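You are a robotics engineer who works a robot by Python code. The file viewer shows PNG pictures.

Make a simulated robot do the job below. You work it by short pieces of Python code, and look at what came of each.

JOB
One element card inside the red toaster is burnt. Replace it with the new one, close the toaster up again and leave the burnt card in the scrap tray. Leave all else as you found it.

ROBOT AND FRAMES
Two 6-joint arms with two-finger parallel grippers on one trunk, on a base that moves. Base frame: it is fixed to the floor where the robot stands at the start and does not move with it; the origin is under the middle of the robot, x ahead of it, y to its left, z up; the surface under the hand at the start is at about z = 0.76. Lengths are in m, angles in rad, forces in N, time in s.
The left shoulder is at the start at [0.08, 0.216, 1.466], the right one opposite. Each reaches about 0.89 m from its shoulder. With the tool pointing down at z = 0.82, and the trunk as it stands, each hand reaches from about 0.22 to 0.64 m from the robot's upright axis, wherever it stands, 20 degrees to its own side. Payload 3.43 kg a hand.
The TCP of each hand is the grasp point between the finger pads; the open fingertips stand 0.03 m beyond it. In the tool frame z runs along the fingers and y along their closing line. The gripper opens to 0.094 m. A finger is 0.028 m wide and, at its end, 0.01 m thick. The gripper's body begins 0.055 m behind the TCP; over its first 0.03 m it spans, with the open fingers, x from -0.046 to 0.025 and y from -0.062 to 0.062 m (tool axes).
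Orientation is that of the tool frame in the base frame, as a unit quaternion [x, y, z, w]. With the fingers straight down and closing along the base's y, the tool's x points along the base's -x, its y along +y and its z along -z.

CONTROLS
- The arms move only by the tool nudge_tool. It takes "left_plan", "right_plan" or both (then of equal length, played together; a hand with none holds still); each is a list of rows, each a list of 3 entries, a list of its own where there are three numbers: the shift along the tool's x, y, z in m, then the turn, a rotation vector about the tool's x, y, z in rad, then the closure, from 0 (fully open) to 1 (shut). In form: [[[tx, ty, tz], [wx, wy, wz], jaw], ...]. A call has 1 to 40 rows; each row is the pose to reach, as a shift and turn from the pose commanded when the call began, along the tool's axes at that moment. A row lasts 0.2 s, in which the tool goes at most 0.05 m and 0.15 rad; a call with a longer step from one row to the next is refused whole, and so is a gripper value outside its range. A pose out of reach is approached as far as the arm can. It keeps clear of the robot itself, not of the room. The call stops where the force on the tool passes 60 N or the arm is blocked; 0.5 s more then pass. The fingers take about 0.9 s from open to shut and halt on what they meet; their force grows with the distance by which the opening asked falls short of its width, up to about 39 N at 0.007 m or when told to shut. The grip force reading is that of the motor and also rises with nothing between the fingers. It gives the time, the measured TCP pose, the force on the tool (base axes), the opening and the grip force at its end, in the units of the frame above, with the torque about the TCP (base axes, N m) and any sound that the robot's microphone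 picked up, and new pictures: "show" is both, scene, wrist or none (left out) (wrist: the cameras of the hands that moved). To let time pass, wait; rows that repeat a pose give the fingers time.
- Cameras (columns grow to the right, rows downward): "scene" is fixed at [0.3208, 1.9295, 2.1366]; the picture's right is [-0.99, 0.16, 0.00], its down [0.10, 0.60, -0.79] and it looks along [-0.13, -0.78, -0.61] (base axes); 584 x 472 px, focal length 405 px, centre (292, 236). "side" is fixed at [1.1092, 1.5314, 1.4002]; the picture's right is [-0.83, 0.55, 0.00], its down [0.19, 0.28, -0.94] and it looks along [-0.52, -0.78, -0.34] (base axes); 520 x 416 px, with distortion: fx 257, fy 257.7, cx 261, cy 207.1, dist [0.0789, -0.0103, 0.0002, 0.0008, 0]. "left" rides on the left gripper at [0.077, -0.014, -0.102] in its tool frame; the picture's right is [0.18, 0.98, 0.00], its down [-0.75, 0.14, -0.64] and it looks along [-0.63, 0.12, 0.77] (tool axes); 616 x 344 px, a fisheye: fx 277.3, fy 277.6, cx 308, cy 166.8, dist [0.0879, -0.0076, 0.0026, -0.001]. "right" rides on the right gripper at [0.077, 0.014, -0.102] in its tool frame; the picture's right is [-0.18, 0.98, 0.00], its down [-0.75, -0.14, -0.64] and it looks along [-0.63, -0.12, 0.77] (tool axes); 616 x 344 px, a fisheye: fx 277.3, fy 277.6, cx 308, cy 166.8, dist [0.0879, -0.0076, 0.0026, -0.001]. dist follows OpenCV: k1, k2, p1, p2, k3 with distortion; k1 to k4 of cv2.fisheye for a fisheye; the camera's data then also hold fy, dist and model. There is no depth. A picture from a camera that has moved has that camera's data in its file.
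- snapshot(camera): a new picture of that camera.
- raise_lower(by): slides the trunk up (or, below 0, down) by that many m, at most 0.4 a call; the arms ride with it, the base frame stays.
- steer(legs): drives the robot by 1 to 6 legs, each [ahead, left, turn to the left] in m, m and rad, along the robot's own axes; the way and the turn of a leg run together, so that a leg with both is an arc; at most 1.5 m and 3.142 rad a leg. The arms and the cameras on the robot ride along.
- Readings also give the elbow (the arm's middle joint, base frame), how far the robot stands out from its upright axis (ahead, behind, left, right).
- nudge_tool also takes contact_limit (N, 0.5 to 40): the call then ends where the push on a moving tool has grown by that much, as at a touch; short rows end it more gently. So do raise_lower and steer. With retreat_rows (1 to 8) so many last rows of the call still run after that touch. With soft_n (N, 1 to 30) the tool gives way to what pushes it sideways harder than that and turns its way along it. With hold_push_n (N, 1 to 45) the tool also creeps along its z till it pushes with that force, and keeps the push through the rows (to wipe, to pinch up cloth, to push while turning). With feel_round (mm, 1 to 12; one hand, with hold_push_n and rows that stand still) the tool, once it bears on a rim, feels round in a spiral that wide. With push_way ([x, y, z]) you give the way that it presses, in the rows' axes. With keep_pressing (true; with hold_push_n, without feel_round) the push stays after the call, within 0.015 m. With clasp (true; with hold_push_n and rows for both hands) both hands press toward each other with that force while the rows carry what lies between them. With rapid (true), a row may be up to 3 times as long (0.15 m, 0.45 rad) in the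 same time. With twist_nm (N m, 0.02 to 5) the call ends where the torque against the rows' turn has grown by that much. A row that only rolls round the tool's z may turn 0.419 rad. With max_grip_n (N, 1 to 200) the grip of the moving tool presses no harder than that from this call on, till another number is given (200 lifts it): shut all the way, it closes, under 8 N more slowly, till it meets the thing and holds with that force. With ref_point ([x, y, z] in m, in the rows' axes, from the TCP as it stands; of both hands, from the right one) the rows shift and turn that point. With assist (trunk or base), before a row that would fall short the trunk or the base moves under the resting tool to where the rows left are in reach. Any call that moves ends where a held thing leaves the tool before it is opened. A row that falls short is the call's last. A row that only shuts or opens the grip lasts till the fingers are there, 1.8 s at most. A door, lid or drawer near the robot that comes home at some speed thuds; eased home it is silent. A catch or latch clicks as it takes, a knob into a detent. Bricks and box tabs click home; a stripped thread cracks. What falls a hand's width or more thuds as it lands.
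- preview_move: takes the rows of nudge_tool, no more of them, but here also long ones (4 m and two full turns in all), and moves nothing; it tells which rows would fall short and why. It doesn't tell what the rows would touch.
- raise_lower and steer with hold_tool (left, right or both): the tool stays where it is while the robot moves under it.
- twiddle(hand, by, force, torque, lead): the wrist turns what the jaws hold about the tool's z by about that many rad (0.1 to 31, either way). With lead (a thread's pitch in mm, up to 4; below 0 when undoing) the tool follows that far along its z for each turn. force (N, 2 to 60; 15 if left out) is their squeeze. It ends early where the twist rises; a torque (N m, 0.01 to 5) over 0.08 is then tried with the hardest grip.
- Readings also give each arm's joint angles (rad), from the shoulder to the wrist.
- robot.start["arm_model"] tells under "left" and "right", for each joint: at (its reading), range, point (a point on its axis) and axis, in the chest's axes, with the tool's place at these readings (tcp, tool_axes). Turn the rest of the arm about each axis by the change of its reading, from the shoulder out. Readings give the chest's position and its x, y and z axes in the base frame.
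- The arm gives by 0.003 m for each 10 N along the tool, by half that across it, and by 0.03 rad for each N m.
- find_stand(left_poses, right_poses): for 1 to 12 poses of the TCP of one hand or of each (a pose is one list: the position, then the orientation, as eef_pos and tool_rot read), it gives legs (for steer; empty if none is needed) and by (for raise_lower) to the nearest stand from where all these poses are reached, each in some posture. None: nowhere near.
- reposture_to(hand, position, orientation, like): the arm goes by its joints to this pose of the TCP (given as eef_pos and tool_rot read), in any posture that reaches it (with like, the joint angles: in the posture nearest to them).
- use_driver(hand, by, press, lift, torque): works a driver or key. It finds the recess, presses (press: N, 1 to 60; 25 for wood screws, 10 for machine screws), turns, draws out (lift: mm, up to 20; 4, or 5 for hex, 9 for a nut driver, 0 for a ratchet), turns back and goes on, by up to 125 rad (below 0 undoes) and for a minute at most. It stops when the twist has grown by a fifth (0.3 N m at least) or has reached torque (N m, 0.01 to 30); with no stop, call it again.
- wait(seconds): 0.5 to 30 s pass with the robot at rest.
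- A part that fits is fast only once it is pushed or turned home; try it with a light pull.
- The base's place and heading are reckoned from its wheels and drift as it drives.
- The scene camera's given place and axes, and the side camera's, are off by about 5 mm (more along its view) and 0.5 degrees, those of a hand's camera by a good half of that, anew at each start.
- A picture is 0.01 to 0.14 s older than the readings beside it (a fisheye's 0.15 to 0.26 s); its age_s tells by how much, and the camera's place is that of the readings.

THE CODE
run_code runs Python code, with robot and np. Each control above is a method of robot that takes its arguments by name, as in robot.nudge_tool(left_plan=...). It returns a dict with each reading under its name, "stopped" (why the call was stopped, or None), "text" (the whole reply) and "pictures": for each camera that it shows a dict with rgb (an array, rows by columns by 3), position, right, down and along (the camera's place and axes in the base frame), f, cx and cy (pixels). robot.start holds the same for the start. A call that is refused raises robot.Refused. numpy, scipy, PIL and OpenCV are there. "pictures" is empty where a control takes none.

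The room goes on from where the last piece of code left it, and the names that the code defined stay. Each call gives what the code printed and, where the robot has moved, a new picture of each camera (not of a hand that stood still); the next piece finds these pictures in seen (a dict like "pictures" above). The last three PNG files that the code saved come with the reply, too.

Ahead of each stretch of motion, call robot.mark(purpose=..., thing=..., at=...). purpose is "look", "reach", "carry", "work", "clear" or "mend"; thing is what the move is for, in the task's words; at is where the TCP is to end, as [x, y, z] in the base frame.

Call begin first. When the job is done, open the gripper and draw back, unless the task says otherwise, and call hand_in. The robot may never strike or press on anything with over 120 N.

Request:
begin()

```text
The code runs in /workdir/runs/start0.
time: 0.0
left_eef_pos: [0.5158, 0.1315, 1.0178]
left_tool_rot: [0.0, 1.0, 0.001, -0.001]
left_ft_force: [-0.5, -0.2, 0.0]
left_moment: [0.03, -0.01, 0.01]
left_gripper_width: 0.0938
left_grasp_force: 0.1
left_joint angles: [-0.19, 0.286, 0.0, 1.702, 0.0, -1.988, 0.19]
left_elbow: [0.2145, 0.1894, 1.1272]
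right_eef_pos: [0.5325, -0.3638, 0.9672]
right_tool_rot: [0.0, 1.0, 0.0, 0.001]
right_ft_force: [-0.7, 0.1, -0.3]
right_moment: [0.01, 0.02, 0.02]
right_gripper_width: 0.0941
right_grasp_force: 0.1
right_joint angles: [0.314, 0.344, 0.0, 1.456, 0.0, -1.801, -0.314]
right_elbow: [0.2299, -0.264, 1.1382]
trunk travel left (down, up): [-0.797, 0.043]
robot x, y, heading: [0.003, -0.0029, 0.001]
stands out: [0.58, 0.332, 0.304, 0.425]
chest position: [0.0003, 0.0001, 1.4662]
chest axes: [[1.0, 0.0, -0.0002], [0.0, 1.0, 0.0], [0.0002, 0.0, 1.0]]
at 0 s; pictures: scene, right, left, side
```

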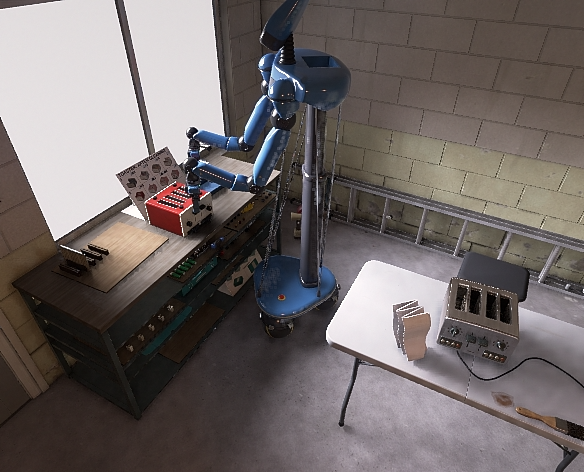

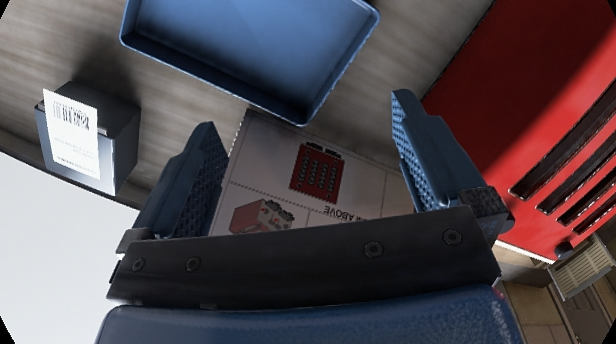

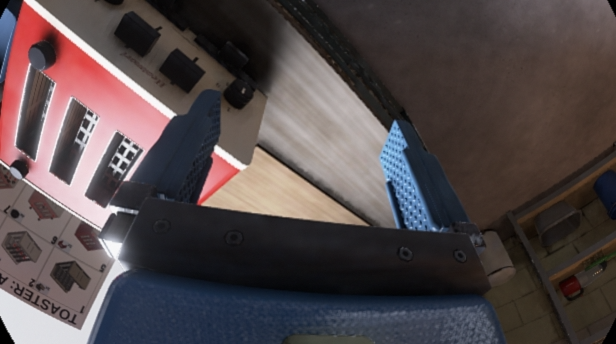

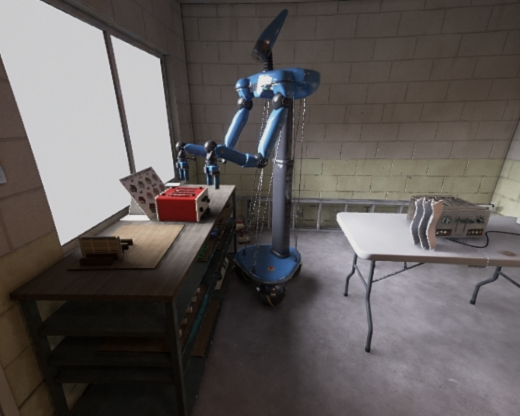

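```python
from PIL import Image
import cv2, os
print(os.getcwd())
print(robot.start.keys())
P=robot.start['pictures']
for k,v in P.items():
    print(k,{a:(b if a!='rgb' else b.shape) for a,b in v.items()})
def crop(p,box,s,name):
    im=Image.fromarray(p['rgb'] if isinstance(p,dict) else p).crop(box)
    im=im.resize((int(im.width*s),int(im.height*s)),Image.LANCZOS); im.save(name)
crop(P['scene'],(30,120,270,320),5,'a.png')
crop(P['side'],(50,130,250,300),6,'b.png')
crop(P['left'],(0,0,308,344),3,'c.png')
print(robot.start['arm_model'])
```

```text
/workdir/runs/start0
dict_keys(['stopped', 'text', 'time', 'left_eef_pos', 'left_tool_rot', 'left_ft_force', 'left_moment', 'left_gripper_width', 'left_grasp_force', 'left_joint angles', 'left_elbow', 'right_eef_pos', 'right_tool_rot', 'right_ft_force', 'right_moment', 'right_gripper_width', 'right_grasp_force', 'right_joint angles', 'right_elbow', 'trunk travel left (down, up)', 'robot x, y, heading', 'stands out', 'chest position', 'chest axes', 'pictures', 'arm_model'])
scene {'position': array([0.3208, 1.9295, 2.1366]), 'right': array([-0.9867,  0.1627,  0.    ]), 'down': array([ 0.0992,  0.6018, -0.7925]), 'along': array([-0.1289, -0.7819, -0.6099]), 'f': 405.1, 'cx': 292.0, 'cy': 236.0, 'age_s': 0.027, 'rgb': (472, 584, 3)}
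right {'position': array([ 0.4532, -0.348 ,  1.0695]), 'right': array([0.185 , 0.9828, 0.0014]), 'down': array([ 0.7538, -0.1427,  0.6414]), 'along': array([ 0.6305, -0.1175, -0.7672]), 'f': 277.3, 'cx': 308.0, 'cy': 166.8, 'fy': 277.6, 'dist': array([ 0.0879, -0.0076,  0.0026, -0.001 ]), 'model': 'fisheye', 'age_s': 0.204, 'rgb': (344, 616, 3)}
left {'position': array([0.4378, 0.1169, 1.1205]), 'right': array([-1.836e-01,  9.830e-01,  6.000e-04]), 'down': array([0.7543, 0.1404, 0.6414]), 'along': array([ 0.6304,  0.1183, -0.7673]), 'f': 277.3, 'cx': 308.0, 'cy': 166.8, 'fy': 277.6, 'dist': array([ 0.0879, -0.0076,  0.0026, -0.001 ]), 'model': 'fisheye', 'age_s': 0.172, 'rgb': (344, 616, 3)}
side {'position': array([1.1092, 1.5314, 1.4002]), 'right': array([-0.8335,  0.5525,  0.    ]), 'down': array([ 0.1872,  0.2825, -0.9408]), 'along': array([-0.5198, -0.7842, -0.3389]), 'f': 257.0, 'cx': 261.0, 'cy': 207.1, 'fy': 257.7, 'dist': array([ 0.0789, -0.0103,  0.0002,  0.0008,  0.    ]), 'model': 'radial', 'age_s': 0.034, 'rgb': (416, 520, 3)}
{'left': {'at': [-0.19024, 0.28571, 0.0, 1.70205, 0.0, -1.98776, 0.19024], 'range': [[-1.8675, 1.8675], [-1.15192, 2.16421], [0.0, 0.0], [0.03491, 2.56563], [-2.86234, 2.86234], [-2.00713, 2.00713], [-3.00197, 3.00197]], 'point': [[0.0796, 0.2157, 0.1021], [0.0796, 0.2157, 0.0002], [0.1098, 0.2099, -0.1041], [0.2149, 0.1897, -0.3371], [0.3208, 0.1692, -0.3297], [0.5147, 0.1319, -0.2423], [0.5147, 0.1319, -0.3123]], 'axis': [[-0.0002, 0.0, 1.0], [-0.1891, -0.982, 0.0], [0.0, 0.0, 0.0], [-0.1891, -0.982, 0.0], [-0.8978, 0.1729, -0.4051], [-0.1891, -0.982, 0.0], [-0.0002, 0.0, 1.0]], 'slides': [False, False, False, False, False, False, False], 'tcp': [0.5148, 0.1319, -0.4473], 'tool_axes': [[-1.0, 0.0, -0.0002], [0.0, 1.0, 0.0], [0.0002,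 0.0, -1.0]]}, 'right': {'at': [0.31503, 0.34418, 0.0, 1.45613, 0.0, -1.80031, -0.31486], 'range': [[-1.8675, 1.8675], [-1.15192, 2.16421], [0.0, 0.0], [0.03491, 2.56563], [-2.86234, 2.86234], [-2.00713, 2.00713], [-3.00197, 3.00197]], 'point': [[0.0796, -0.2156, 0.1021], [0.0796, -0.2156, 0.0002], [0.1146, -0.2269, -0.1021], [0.2291, -0.2643, -0.3284], [0.3312, -0.2975, -0.3413], [0.5312, -0.3627, -0.2921], [0.5312, -0.3627, -0.3621]], 'axis': [[0.0002, 0.0, -1.0], [-0.3098, -0.9508, 0.0], [0.0, 0.0, 0.0], [-0.3098, -0.9508, 0.0], [0.9258, -0.3017, 0.2277], [-0.3098, -0.9508, 0.0], [0.0002, -0.0001, -1.0]], 'slides': [False, False, False, False, False, False, False], 'tcp': [0.5312, -0.3627, -0.4971], 'tool_axes': [[-1.0, 0.0001, -0.0002], [0.0001, 1.0, -0.0001], [0.0002, -0.0001, -1.0]]}}
at 0 s; pictures: a.png, b.png, c.png
```

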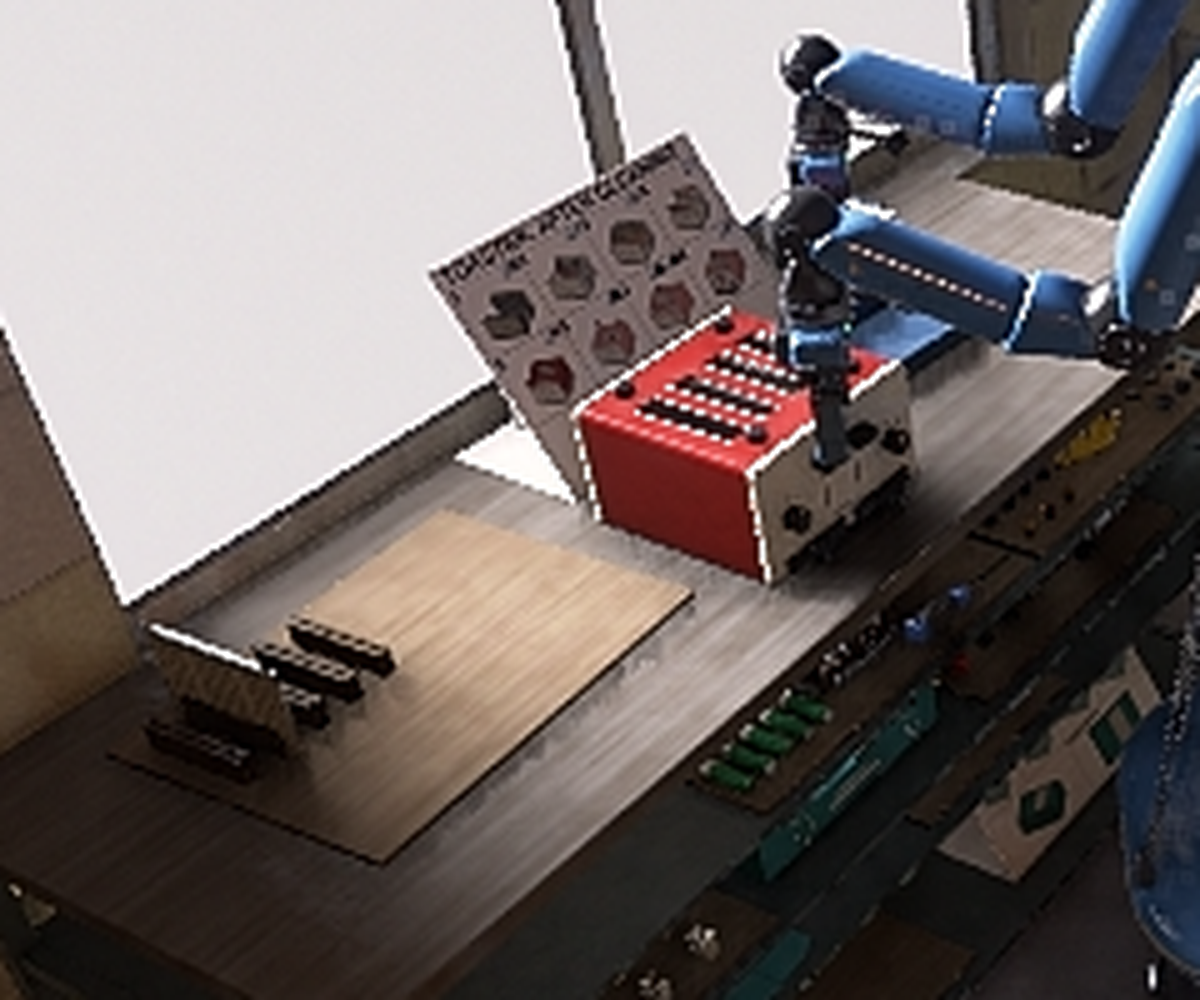

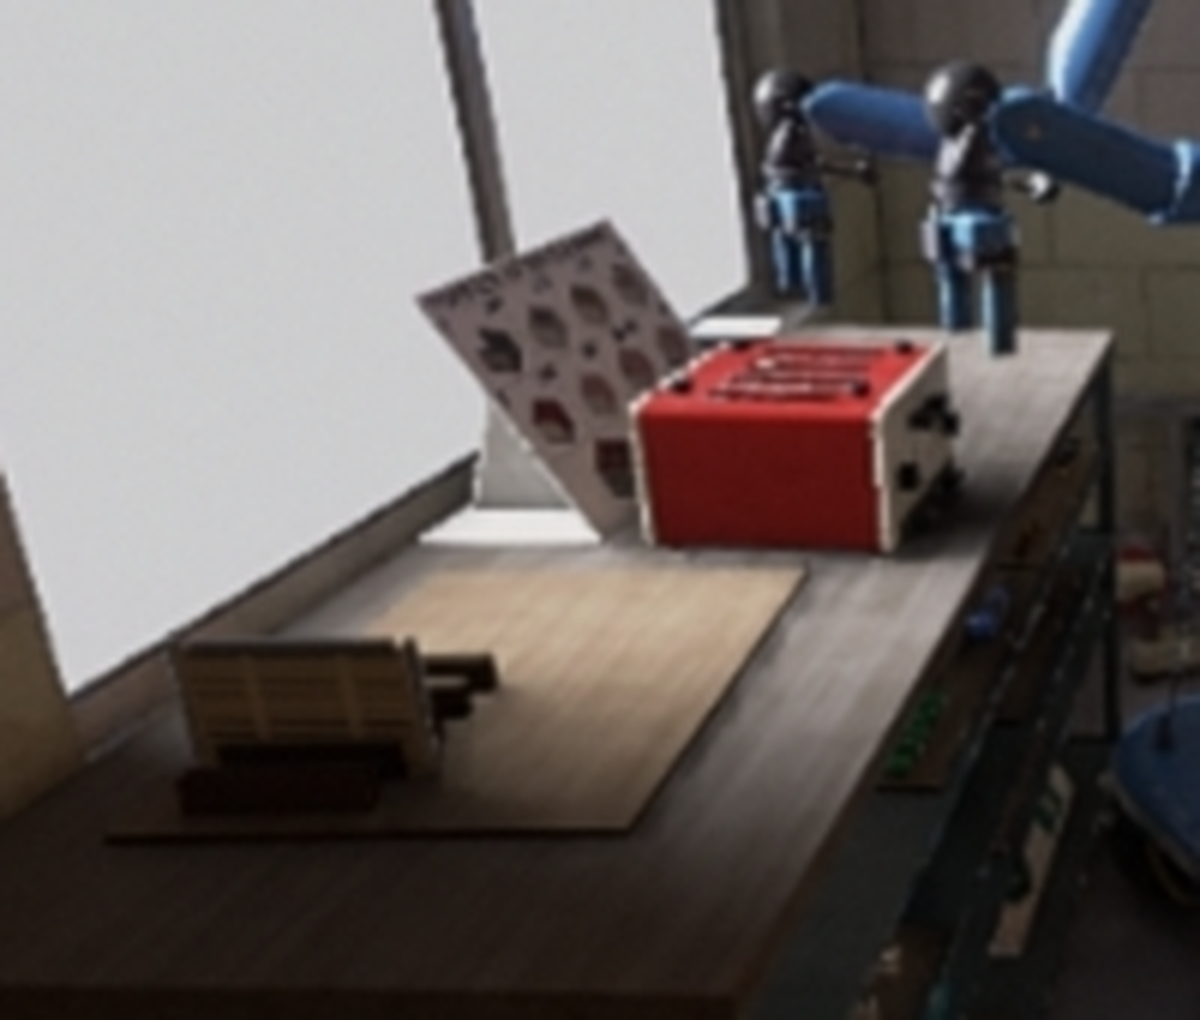

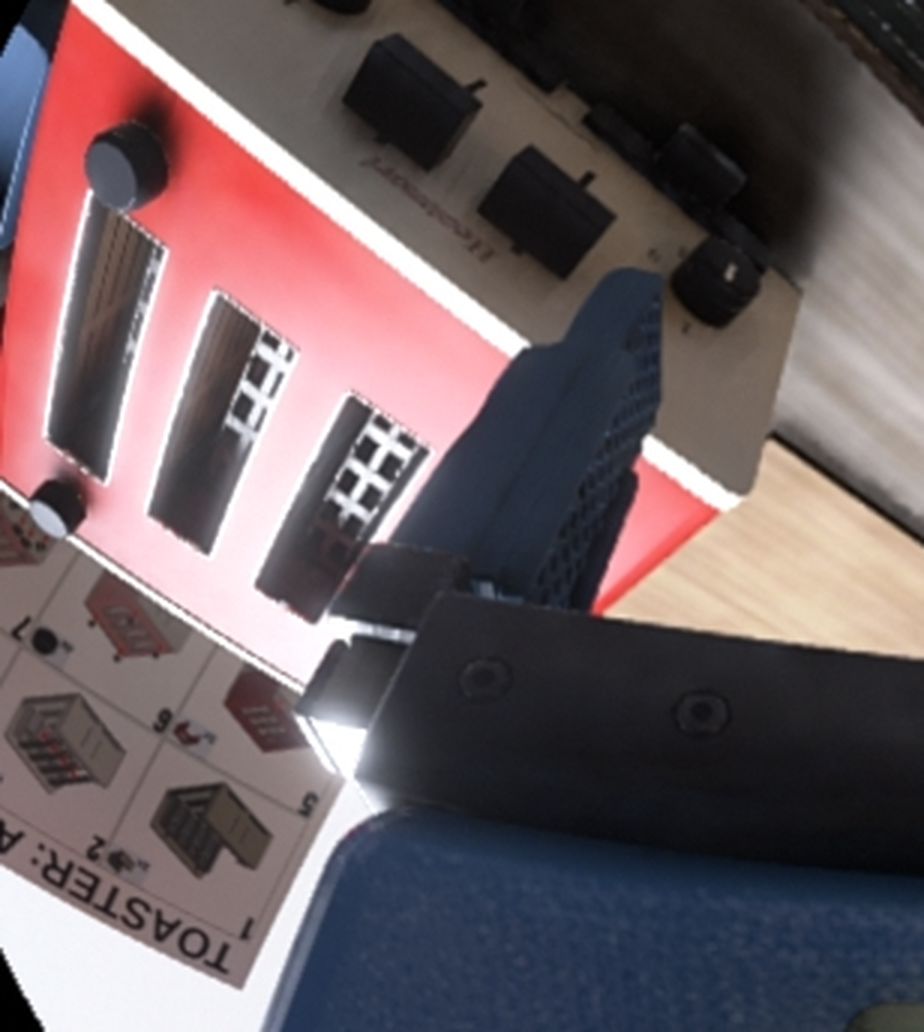

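```python
from scipy.spatial.transform import Rotation as Rot
def ray(p,u,v):
    uv=np.array([[[u,v]]],float)
    K=np.array([[p['f'],0,p['cx']],[0,p.get('fy',p['f']),p['cy']],[0,0,1]])
    m=p.get('model')
    if m=='fisheye': n=cv2.fisheye.undistortPoints(uv,K,np.array(p['dist'],float).reshape(4,1))[0,0]
    elif m=='radial': n=cv2.undistortPoints(uv,K,np.array(p['dist'],float))[0,0]
    else: n=np.array([(u-p['cx'])/p['f'],(v-p['cy'])/p['f']])
    d=n[0]*np.array(p['right'])+n[1]*np.array(p['down'])+np.array(p['along'])
    return np.array(p['position']),d/np.linalg.norm(d)
def onz(p,u,v,z):
    o,d=ray(p,u,v); return o+d*(z-o[2])/d[2]
def onplane(p,u,v,p0,n):
    o,d=ray(p,u,v); return o+d*np.dot(np.array(p0)-o,n)/np.dot(d,n)
def proj(p,X):
    X=np.asarray(X,float); sh=X.shape[:-1]; X=X.reshape(-1,3)-np.array(p['position'])
    x=X@np.array(p['right']); y=X@np.array(p['down']); z=X@np.array(p['along'])
    m=p.get('model')
    if m=='fisheye':
        r=np.hypot(x,y)+1e-12; th=np.arctan2(r,z); k=p['dist']
        td=th*(1+k[0]*th**2+k[1]*th**4+k[2]*th**6+k[3]*th**8)
        a=x/r*td; b=y/r*td
        bad=th>1.6
        a[bad]=1e3
    else:
        a=x/z;b=y/z
        if m=='radial':
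            k1,k2,p1,p2,k3=p['dist']; r2=a*a+b*b; s=1+k1*r2+k2*r2**2+k3*r2**3
            a,b=a*s+2*p1*a*b+p2*(r2+2*a*a), b*s+p1*(r2+2*b*b)+2*p2*a*b
    return np.stack([p['f']*a+p['cx'],p.get('fy',p['f'])*b+p['cy']],-1).reshape(*sh,2)
def tri(obs):
    A=np.zeros((3,3));b=np.zeros(3)
    rs=[ray(*o) for o in obs]
    for o,d in rs:
        M=np.eye(3)-np.outer(d,d);A+=M;b+=M@o
    X=np.linalg.solve(A,b)
    return X,[np.linalg.norm(np.cross(X-o,d)) for o,d in rs]
def warp(p,O,U,V,w,h,res,gamma=1.0):
    # image plane: O top-left, U right dir, V down dir
    jj,ii=np.meshgrid(np.arange(int(w/res)),np.arange(int(h/res)))
    X=np.array(O)+jj[...,None]*res*np.array(U)+ii[...,None]*res*np.array(V)
    uv=proj(p,X).astype(np.float32)
    im=cv2.remap(p['rgb'],uv[...,0],uv[...,1],cv2.INTER_CUBIC)
    if gamma!=1: im=(255*(im/255.)**gamma).astype(np.uint8)
    return im
def top(p,z,x0,x1,y0,y1,res,name=None,gamma=1.0,grid=0.05):
    # up=+x, right=-y
    im=warp(p,[x1,y1,z],[0,-1,0],[-1,0,0],y1-y0,x1-x0,res,gamma).copy()
    if grid:
        for x in np.arange(np.ceil(x0/grid)*grid,x1,grid):
            r=int(round((x1-x)/res)); cv2.line(im,(0,r),(12,r),(0,255,0),1); cv2.putText(im,'%.2f'%x,(14,r+4),0,0.4,(0,255,0),1)
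        for y in np.arange(np.ceil(y0/grid)*grid,y1,grid):
            c=int(round((y1-y)/res)); cv2.line(im,(c,0),(c,12),(0,255,0),1); cv2.putText(im,'%.2f'%y,(c-15,25),0,0.4,(0,255,0),1)
    if name: Image.fromarray(im).save(name)
    return im
top(P['scene'],0.76,0.2,1.4,-0.7,1.0,0.0013,'a.png',0.7,0.1)
def pin(p,target,fov,N,name,up=(0,0,1),gamma=1.0):
    o=np.array(p['position']); a=np.array(target)-o; a/=np.linalg.norm(a)
    r=np.cross(a,up); r/=np.linalg.norm(r); d=np.cross(a,r)
    t=np.tan(fov/2)
    im=warp(p,o+a-t*r-t*d,r,d,2*t,2*t,2*t/N,gamma)
    if name: Image.fromarray(im).save(name)
    return im
pin(P['left'],[0.75,-0.05,0.9],1.5,1000,'b.png',gamma=0.8)
pin(P['right'],[0.68,-0.33,0.76],1.7,1000,'c.png',gamma=0.7)
for nm,a,b in [('knobA',(625,390),(680,385)),('knobB',(722,325),(742,346)),('knobC',(757,433),(857,386))]:
    print(nm,tri([(P['scene'],30+a[0]/5-0.4,120+a[1]/5-0.4),(P['side'],50+b[0]/6-0.42,130+b[1]/6-0.42)]))
```

```text
knobA (array([ 0.76399631, -0.08578269,  0.93252112]), [np.float64(0.0013021130853285035), np.float64(0.001302113085328806)])
knobB (array([ 0.66624761, -0.21463733,  0.93065401]), [np.float64(6.625096551006031e-05), np.float64(6.625096550997436e-05)])
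knobC (array([0.615913  , 0.02433124, 0.93321678]), [np.float64(0.003459218147501994), np.float64(0.003459218147501881)])
at 0 s; pictures: a.png, b.png, c.png
```

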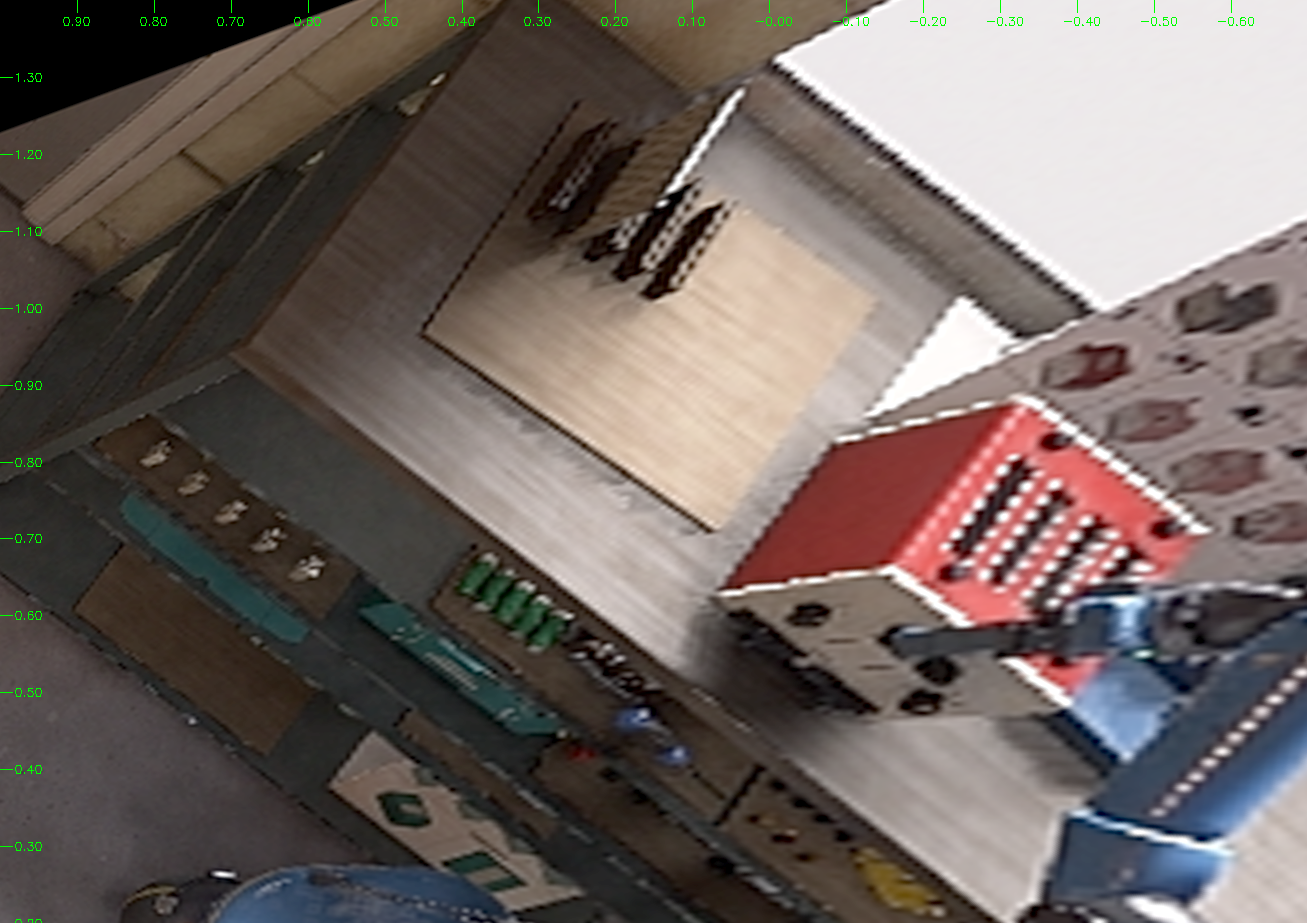

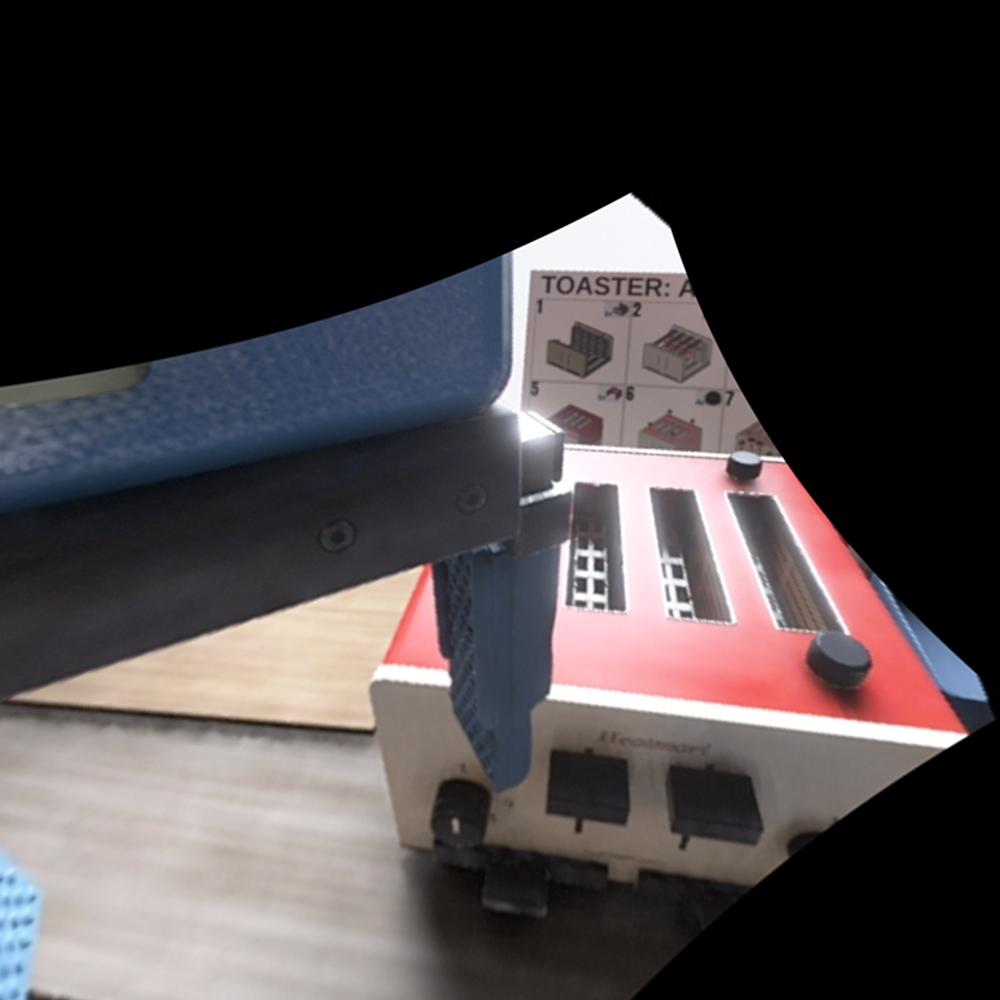

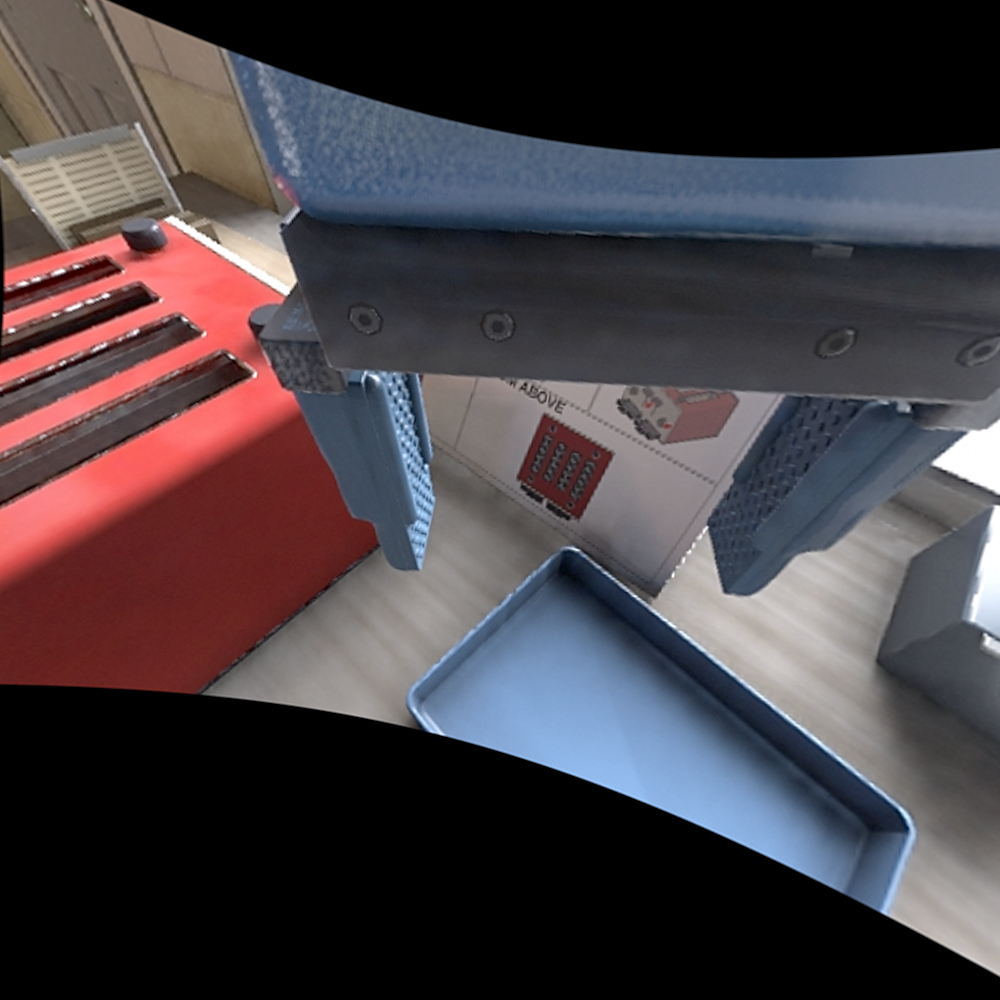

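```python
def avg(cam,n=8):
    ps=[robot.snapshot(camera=cam)['pictures'][cam] for _ in range(n)]
    p=dict(ps[-1]); p['rgb']=np.mean([q['rgb'].astype(float) for q in ps],0).round().astype(np.uint8); return p
S0=avg('scene'); D0=avg('side')
def cropg(p,box,s,name,g=1.0):
    a=p['rgb'] if isinstance(p,dict) else p
    a=(255*(a/255.)**g).astype(np.uint8)
    im=Image.fromarray(a).crop(box); im=im.resize((int(im.width*s),int(im.height*s)),Image.BICUBIC); 
    if name: im.save(name)
    return np.array(im)
cropg(S0,(200,200,380,380),6,'a.png',0.6)
cropg(D0,(170,200,350,350),6,'b.png',0.6)
a=cropg(S0,(45,225,125,295),10,None,0.55); b=cropg(D0,(62,215,142,285),10,None,0.55)
Image.fromarray(np.hstack([a,b])).save('c.png')
```

```text
at 0 s; pictures: a.png, b.png, c.png
```

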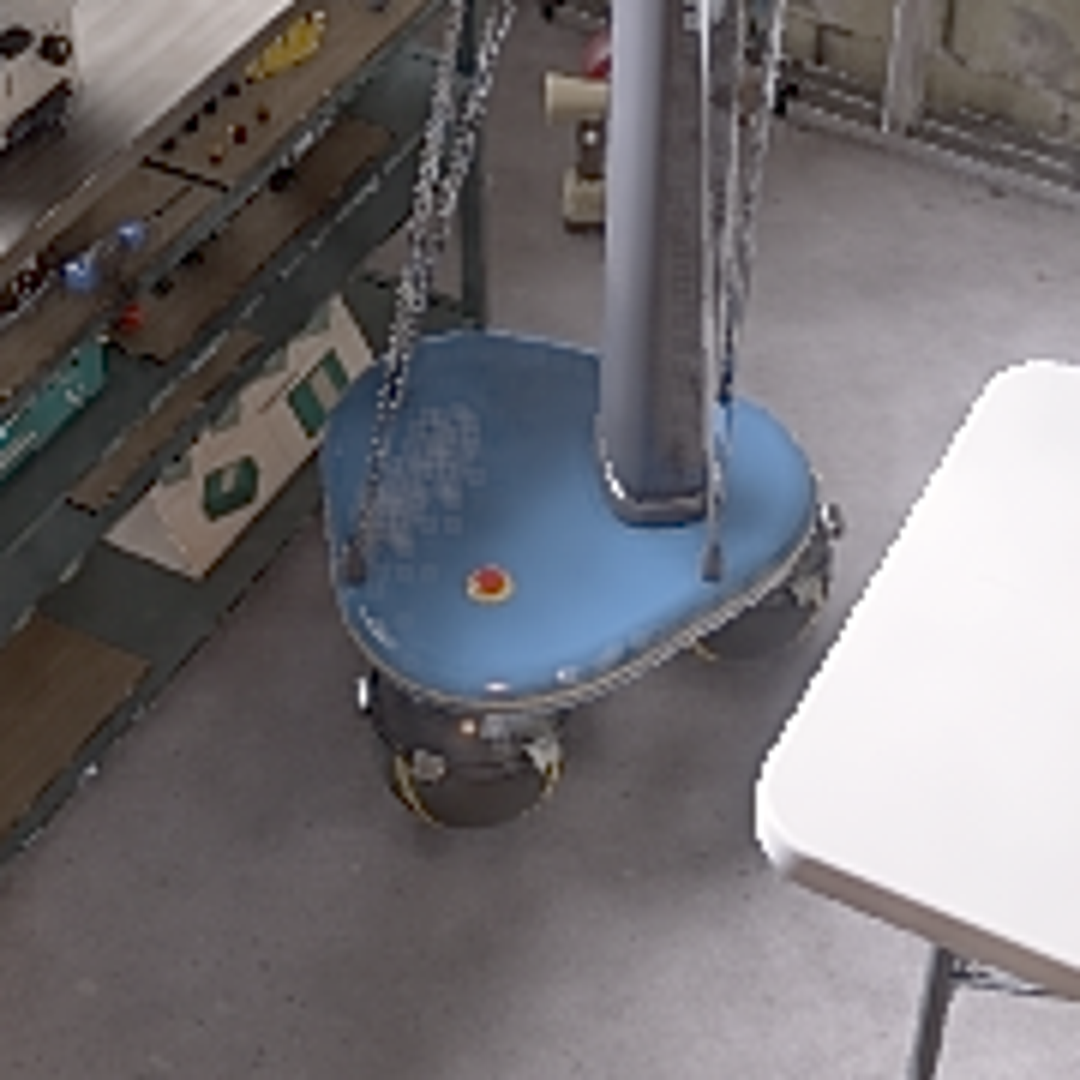

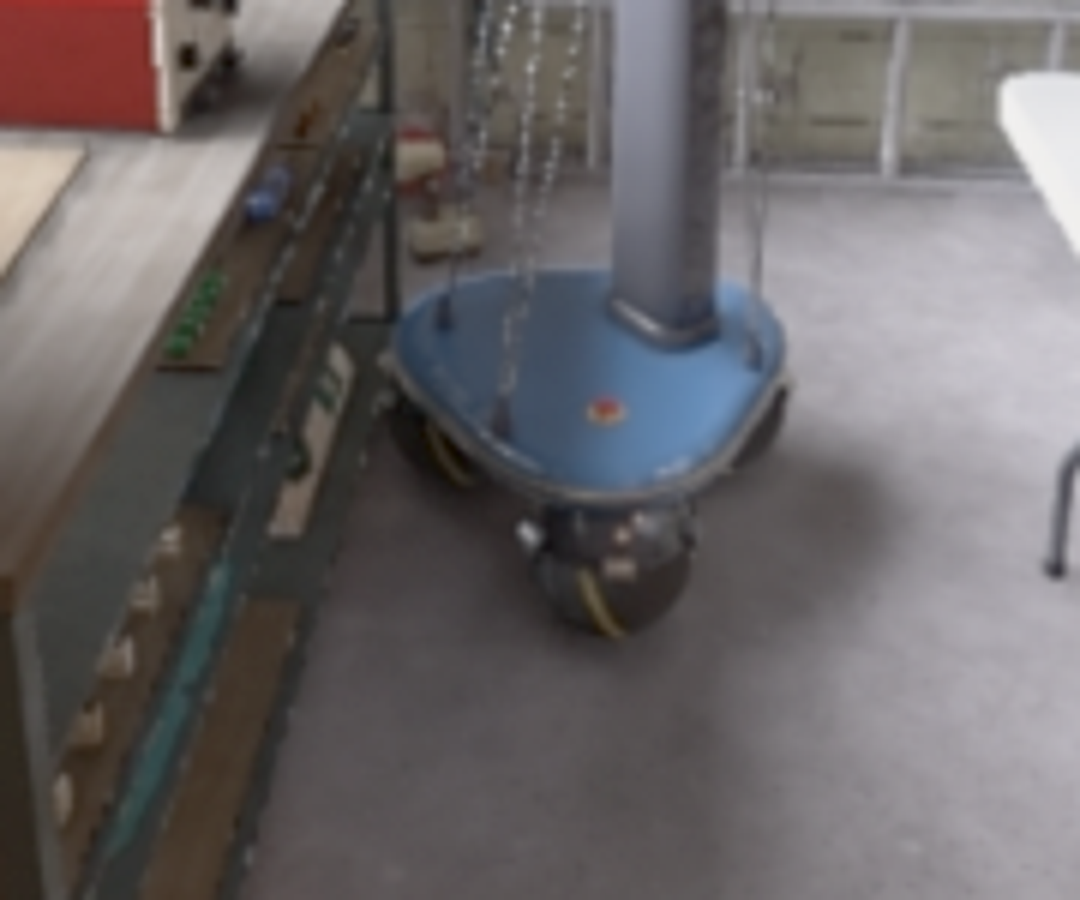

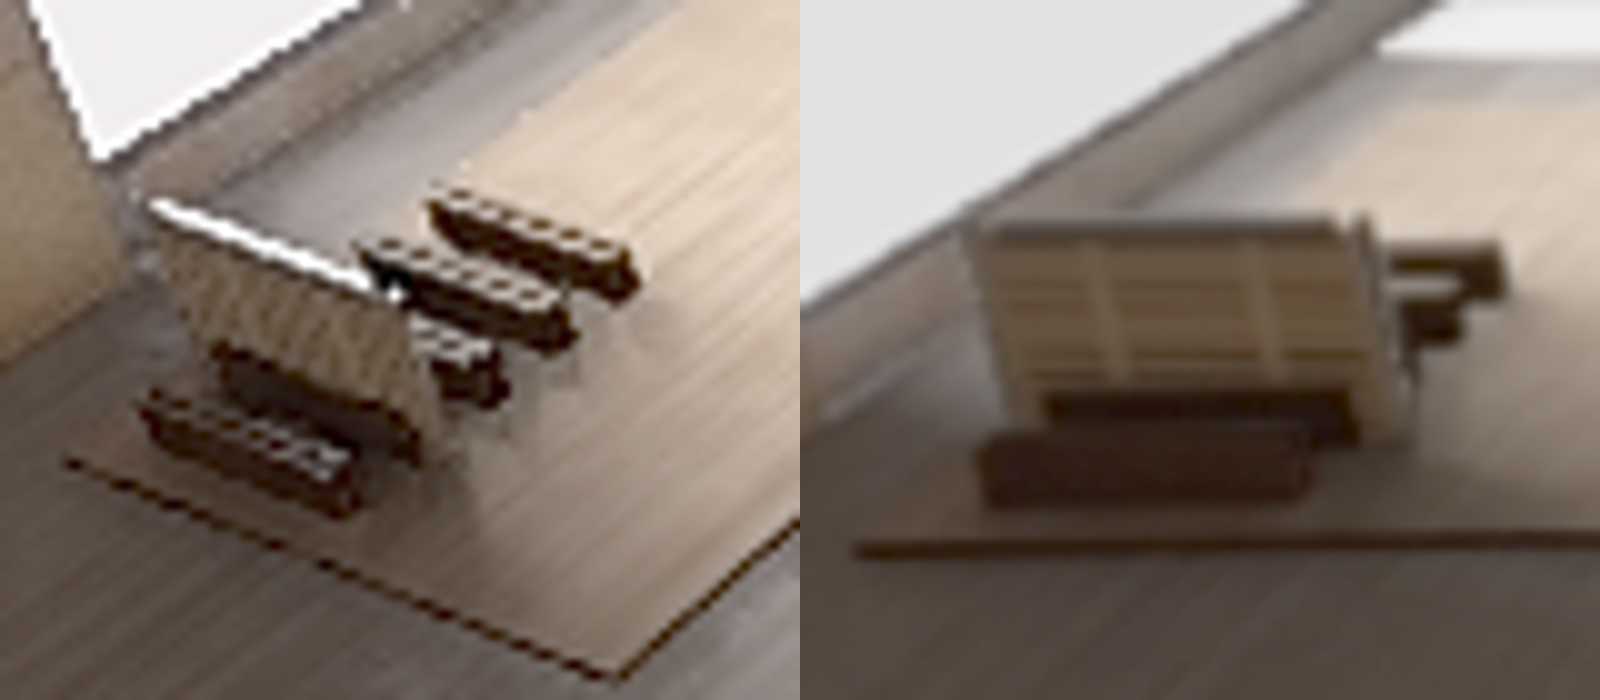

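```python
def sc(x,y,x0,y0,s): return (x0+(x+0.5)/s-0.5, y0+(y+0.5)/s-0.5)
print('estop',tri([(S0,*sc(490,582,200,200,6)),(D0,*sc(604,408,170,200,6))]))
print('rod',tri([(S0,*sc(352,578,200,200,6)),(D0,*sc(500,435,170,200,6))]))
print('bench corner FL', tri([(S0,*sc(0,0,0,0,1)),(D0,170,290)]) if 0 else '')
for (x,y) in [(330,450),(335,590),(400,680),(500,712),(600,680),(800,550),(820,490)]:
    print(onz(S0,*sc(x,y,200,200,6),0.2).round(3))
# board corners
for nm,a,b in [('bFR',(693,595),(806,568)),('bFL',(383,860),(632,826)),('bBL',(108,754),(106,833)),('bBR',(445,510),(428,568))]:
    print(nm,tri([(S0,*sc(*a,30,120,5)),(D0,*sc(*b,50,130,6))]))
print('card tl',tri([(S0,*sc(152,203,45,225,10)),(D0,*sc(965-800,222,62,215,10))]))
print('card tr',tri([(S0,*sc(398,290,45,225,10)),(D0,*sc(1365-800,215,62,215,10))]))
print('sheet tl',tri([(S0,*sc(430,272,30,120,5)),(D0,*sc(416,298,50,130,6))]))
print('sheet tr',tri([(S0,*sc(683,132,30,120,5)),(D0,*sc(608,219,50,130,6))]))
print('sheet bl',tri([(S0,*sc(578,502,30,120,5)),(D0,*sc(602,540,50,130,6))]))
cropg(S0,(0,130,300,430),3.5,'a.png',0.6)
cropg(D0,(0,130,280,416),3.5,'b.png',0.6)
top(S0,0.2,-0.5,0.6,-0.55,0.55,0.0012,'c.png',0.6,0.1)
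```

```text
estop (array([0.09849819, 0.14497544, 0.28105961]), [np.float64(0.008265243892931425), np.float64(0.008265243892931382)])
rod (array([0.24062234, 0.11788143, 0.28046614]), [np.float64(0.006170454853429336), np.float64(0.006170454853429192)])
bench corner FL 
[ 0.241 -0.16   0.2  ]
[0.256 0.063 0.2  ]
[0.2   0.203 0.2  ]
[0.103 0.263 0.2  ]
[-0.007  0.237  0.2  ]
[-0.259  0.086  0.2  ]
[-0.305 -0.003  0.2  ]
bFR (array([0.70652044, 0.09370874, 0.77676009]), [np.float64(0.0037350516530406963), np.float64(0.003735051653040599)])
bFL (array([0.95549296, 0.47179044, 0.7798488 ]), [np.float64(0.002568968284741853), np.float64(0.0025689682847418343)])
bBL (array([1.25259486, 0.27385392, 0.77994372]), [np.float64(0.0016983898408607714), np.float64(0.0016983898408608866)])
bBR (array([ 1.00802659, -0.13226072,  0.76789093]), [np.float64(0.0053953798403468005), np.float64(0.005395379840346895)])
card tl (array([1.19694026, 0.20807811, 0.88317699]), [np.float64(0.00095607542168079), np.float64(0.0009560754216806008)])
card tr (array([1.05735179, 0.30597545, 0.88802002]), [np.float64(0.002204171164614777), np.float64(0.0022041711646144596)])
sheet tl (array([ 0.97024878, -0.2206418 ,  1.02403168]), [np.float64(0.0007655343530583776), np.float64(0.0007655343530586691)])
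sheet tr (array([ 0.72108886, -0.5525266 ,  1.02344699]), [np.float64(0.0015795173487147575), np.float64(0.001579517348714502)])
sheet bl (array([ 0.85360944, -0.11659068,  0.7696492 ]), [np.float64(0.0022438078494558334), np.float64(0.0022438078494559973)])
at 0 s; pictures: a.png, b.png, c.png
```

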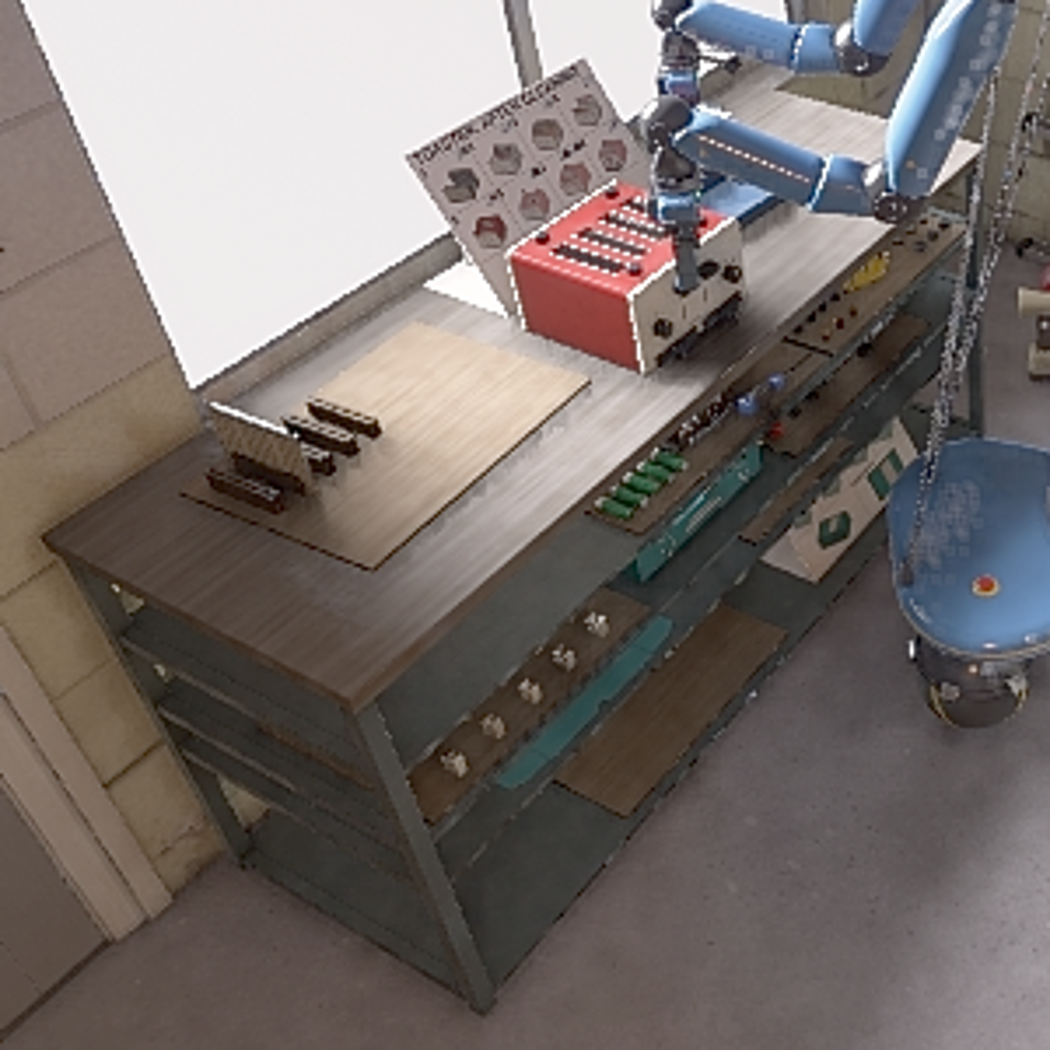

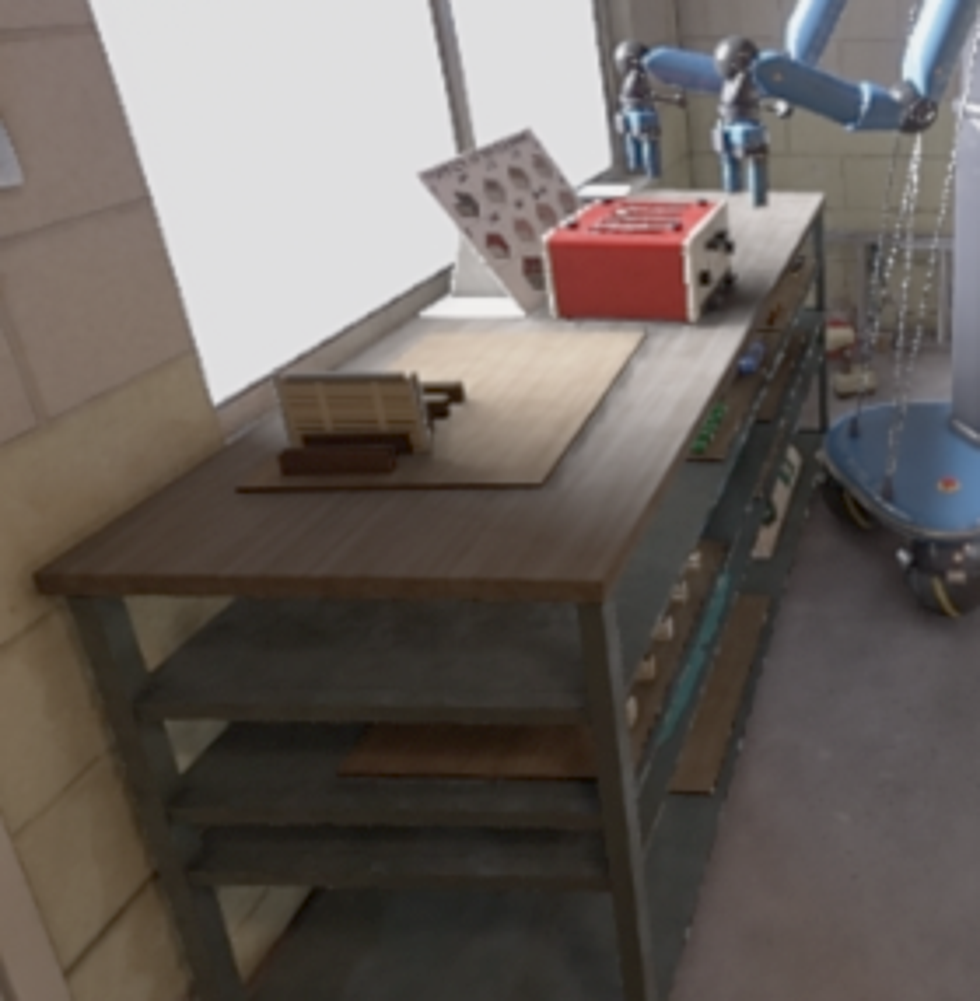

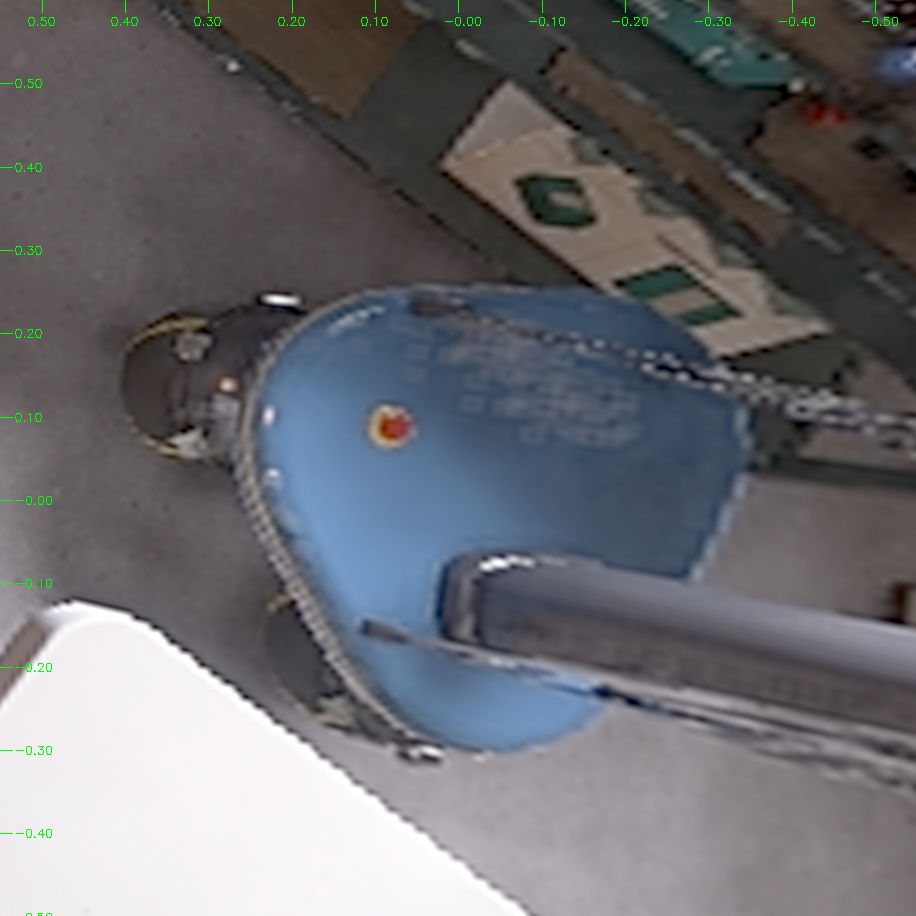

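```python
c1=tri([(S0,*sc(347,703,0,130,3.5)),(D0,*sc(606,583,0,130,3.5))]);c2=tri([(S0,*sc(981,143,0,130,3.5)),(D0,*sc(823,192,0,130,3.5))])
c3=tri([(S0,*sc(42,537,0,130,3.5)),(D0,*sc(34,573,0,130,3.5))])
print(c1,c2,c3)
d=c1[0]-c2[0]; print(np.degrees(np.arctan2(d[1],d[0]))-90)
TH=np.radians(-36.5)
U=np.array([np.cos(TH),np.sin(TH),0]);V=np.array([-np.sin(TH),np.cos(TH),0]);Z=np.array([0,0,1.])
def uvz(X): X=np.array(X); return np.array([X@U,X@V,X[2]]).round(4)
def W(u,v,z): return u*U+v*V+z*Z
print(uvz(c1[0]),uvz(c2[0]),uvz(c3[0]))
for px in [(372,260),(327,340),(460,400)]: print('table',uvz(onz(S0,*px,0.74)))
for nm,X in dict(kA=[0.764,-0.0858,.932],kB=[0.666,-0.2146,.931],kC=[0.616,0.0243,.933],bFR=[0.7065,0.0937,.777],bFL=[0.9555,0.4718,.78],bBL=[1.2526,0.2739,.78],bBR=[1.008,-0.132,.77],ctl=[1.197,0.208,.883],ctr=[1.057,0.306,.888],stl=[0.970,-0.2206,1.024],str_=[0.721,-0.5525,1.023],sbl=[0.8536,-0.1166,.77]).items(): print(nm,uvz(X))
for px in [(122,38),(305,125),(378,15)]: print('tray',uvz(onz(P['right'],*px,0.79)))
print('L',uvz(robot.start['left_eef_pos']),'R',uvz(robot.start['right_eef_pos']))
def topb(p,z,u0,u1,v0,v1,res,name=None,gamma=1.0,grid=0.05):
    im=warp(p,W(u1,v1,z),-V,-U,v1-v0,u1-u0,res,gamma).copy()
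    if grid:
        for x in np.arange(np.ceil(u0/grid)*grid,u1,grid):
            r=int(round((u1-x)/res)); cv2.line(im,(0,r),(12,r),(0,255,0),1); cv2.putText(im,'%.2f'%x,(14,r+4),0,0.4,(0,255,0),1)
        for y in np.arange(np.ceil(v0/grid)*grid,v1,grid):
            c=int(round((v1-y)/res)); cv2.line(im,(c,0),(c,12),(0,255,0),1); cv2.putText(im,'%.2f'%y,(c-15,25),0,0.4,(0,255,0),1)
    if name: Image.fromarray(im).save(name)
    return im
topb(S0,0.775,0.3,1.05,-0.4,1.15,0.0011,'a.png',0.7,0.1)
topb(P['left'],0.93,0.4,0.75,0.1,0.5,0.0005,'b.png',1,0.05)
topb(P['right'],0.775,0.45,1.0,-0.3,0.3,0.0007,'c.png',0.8,0.05)
```

```text
(array([0.94403947, 0.70096587, 0.77666281]), [np.float64(0.001557671329876724), np.float64(0.0015576713298765682)]) (array([-0.00693974, -0.60097688,  0.76317565]), [np.float64(0.005547437480068049), np.float64(0.00554743748006808)]) (array([1.41755127, 0.3280279 , 0.76942539]), [np.float64(0.0038161302260024976), np.float64(0.003816130226002466)])
-36.14554681048674
[0.3419 1.125  0.7767] [ 0.3519 -0.4872  0.7632] [0.9444 1.1069 0.7694]
table [-0.53    0.1193  0.74  ]
table [-0.5238  0.7026  0.74  ]
table [-1.0702  0.7295  0.74  ]
kA [0.6652 0.3855 0.932 ]
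kB [0.663  0.2236 0.931 ]
kC [0.4807 0.3859 0.933 ]
bFR [0.5122 0.4956 0.777 ]
bFL [0.4874 0.9476 0.78  ]
bBL [0.844  0.9653 0.78  ]
bBR [0.8888 0.4935 0.77  ]
ctl [0.8385 0.8792 0.883 ]
ctr [0.6677 0.8747 0.888 ]
stl [0.911  0.3996 1.024 ]
str_ [ 0.9082 -0.0153  1.023 ]
sbl [0.7555 0.414  0.77  ]
tray [ 0.706  -0.1671  0.79  ]
tray [0.7255 0.0611 0.79  ]
tray [0.581  0.0698 0.79  ]
L [0.3364 0.4125 1.0178] R [0.6445 0.0243 0.9672]
at 0 s; pictures: a.png, b.png, c.png
```

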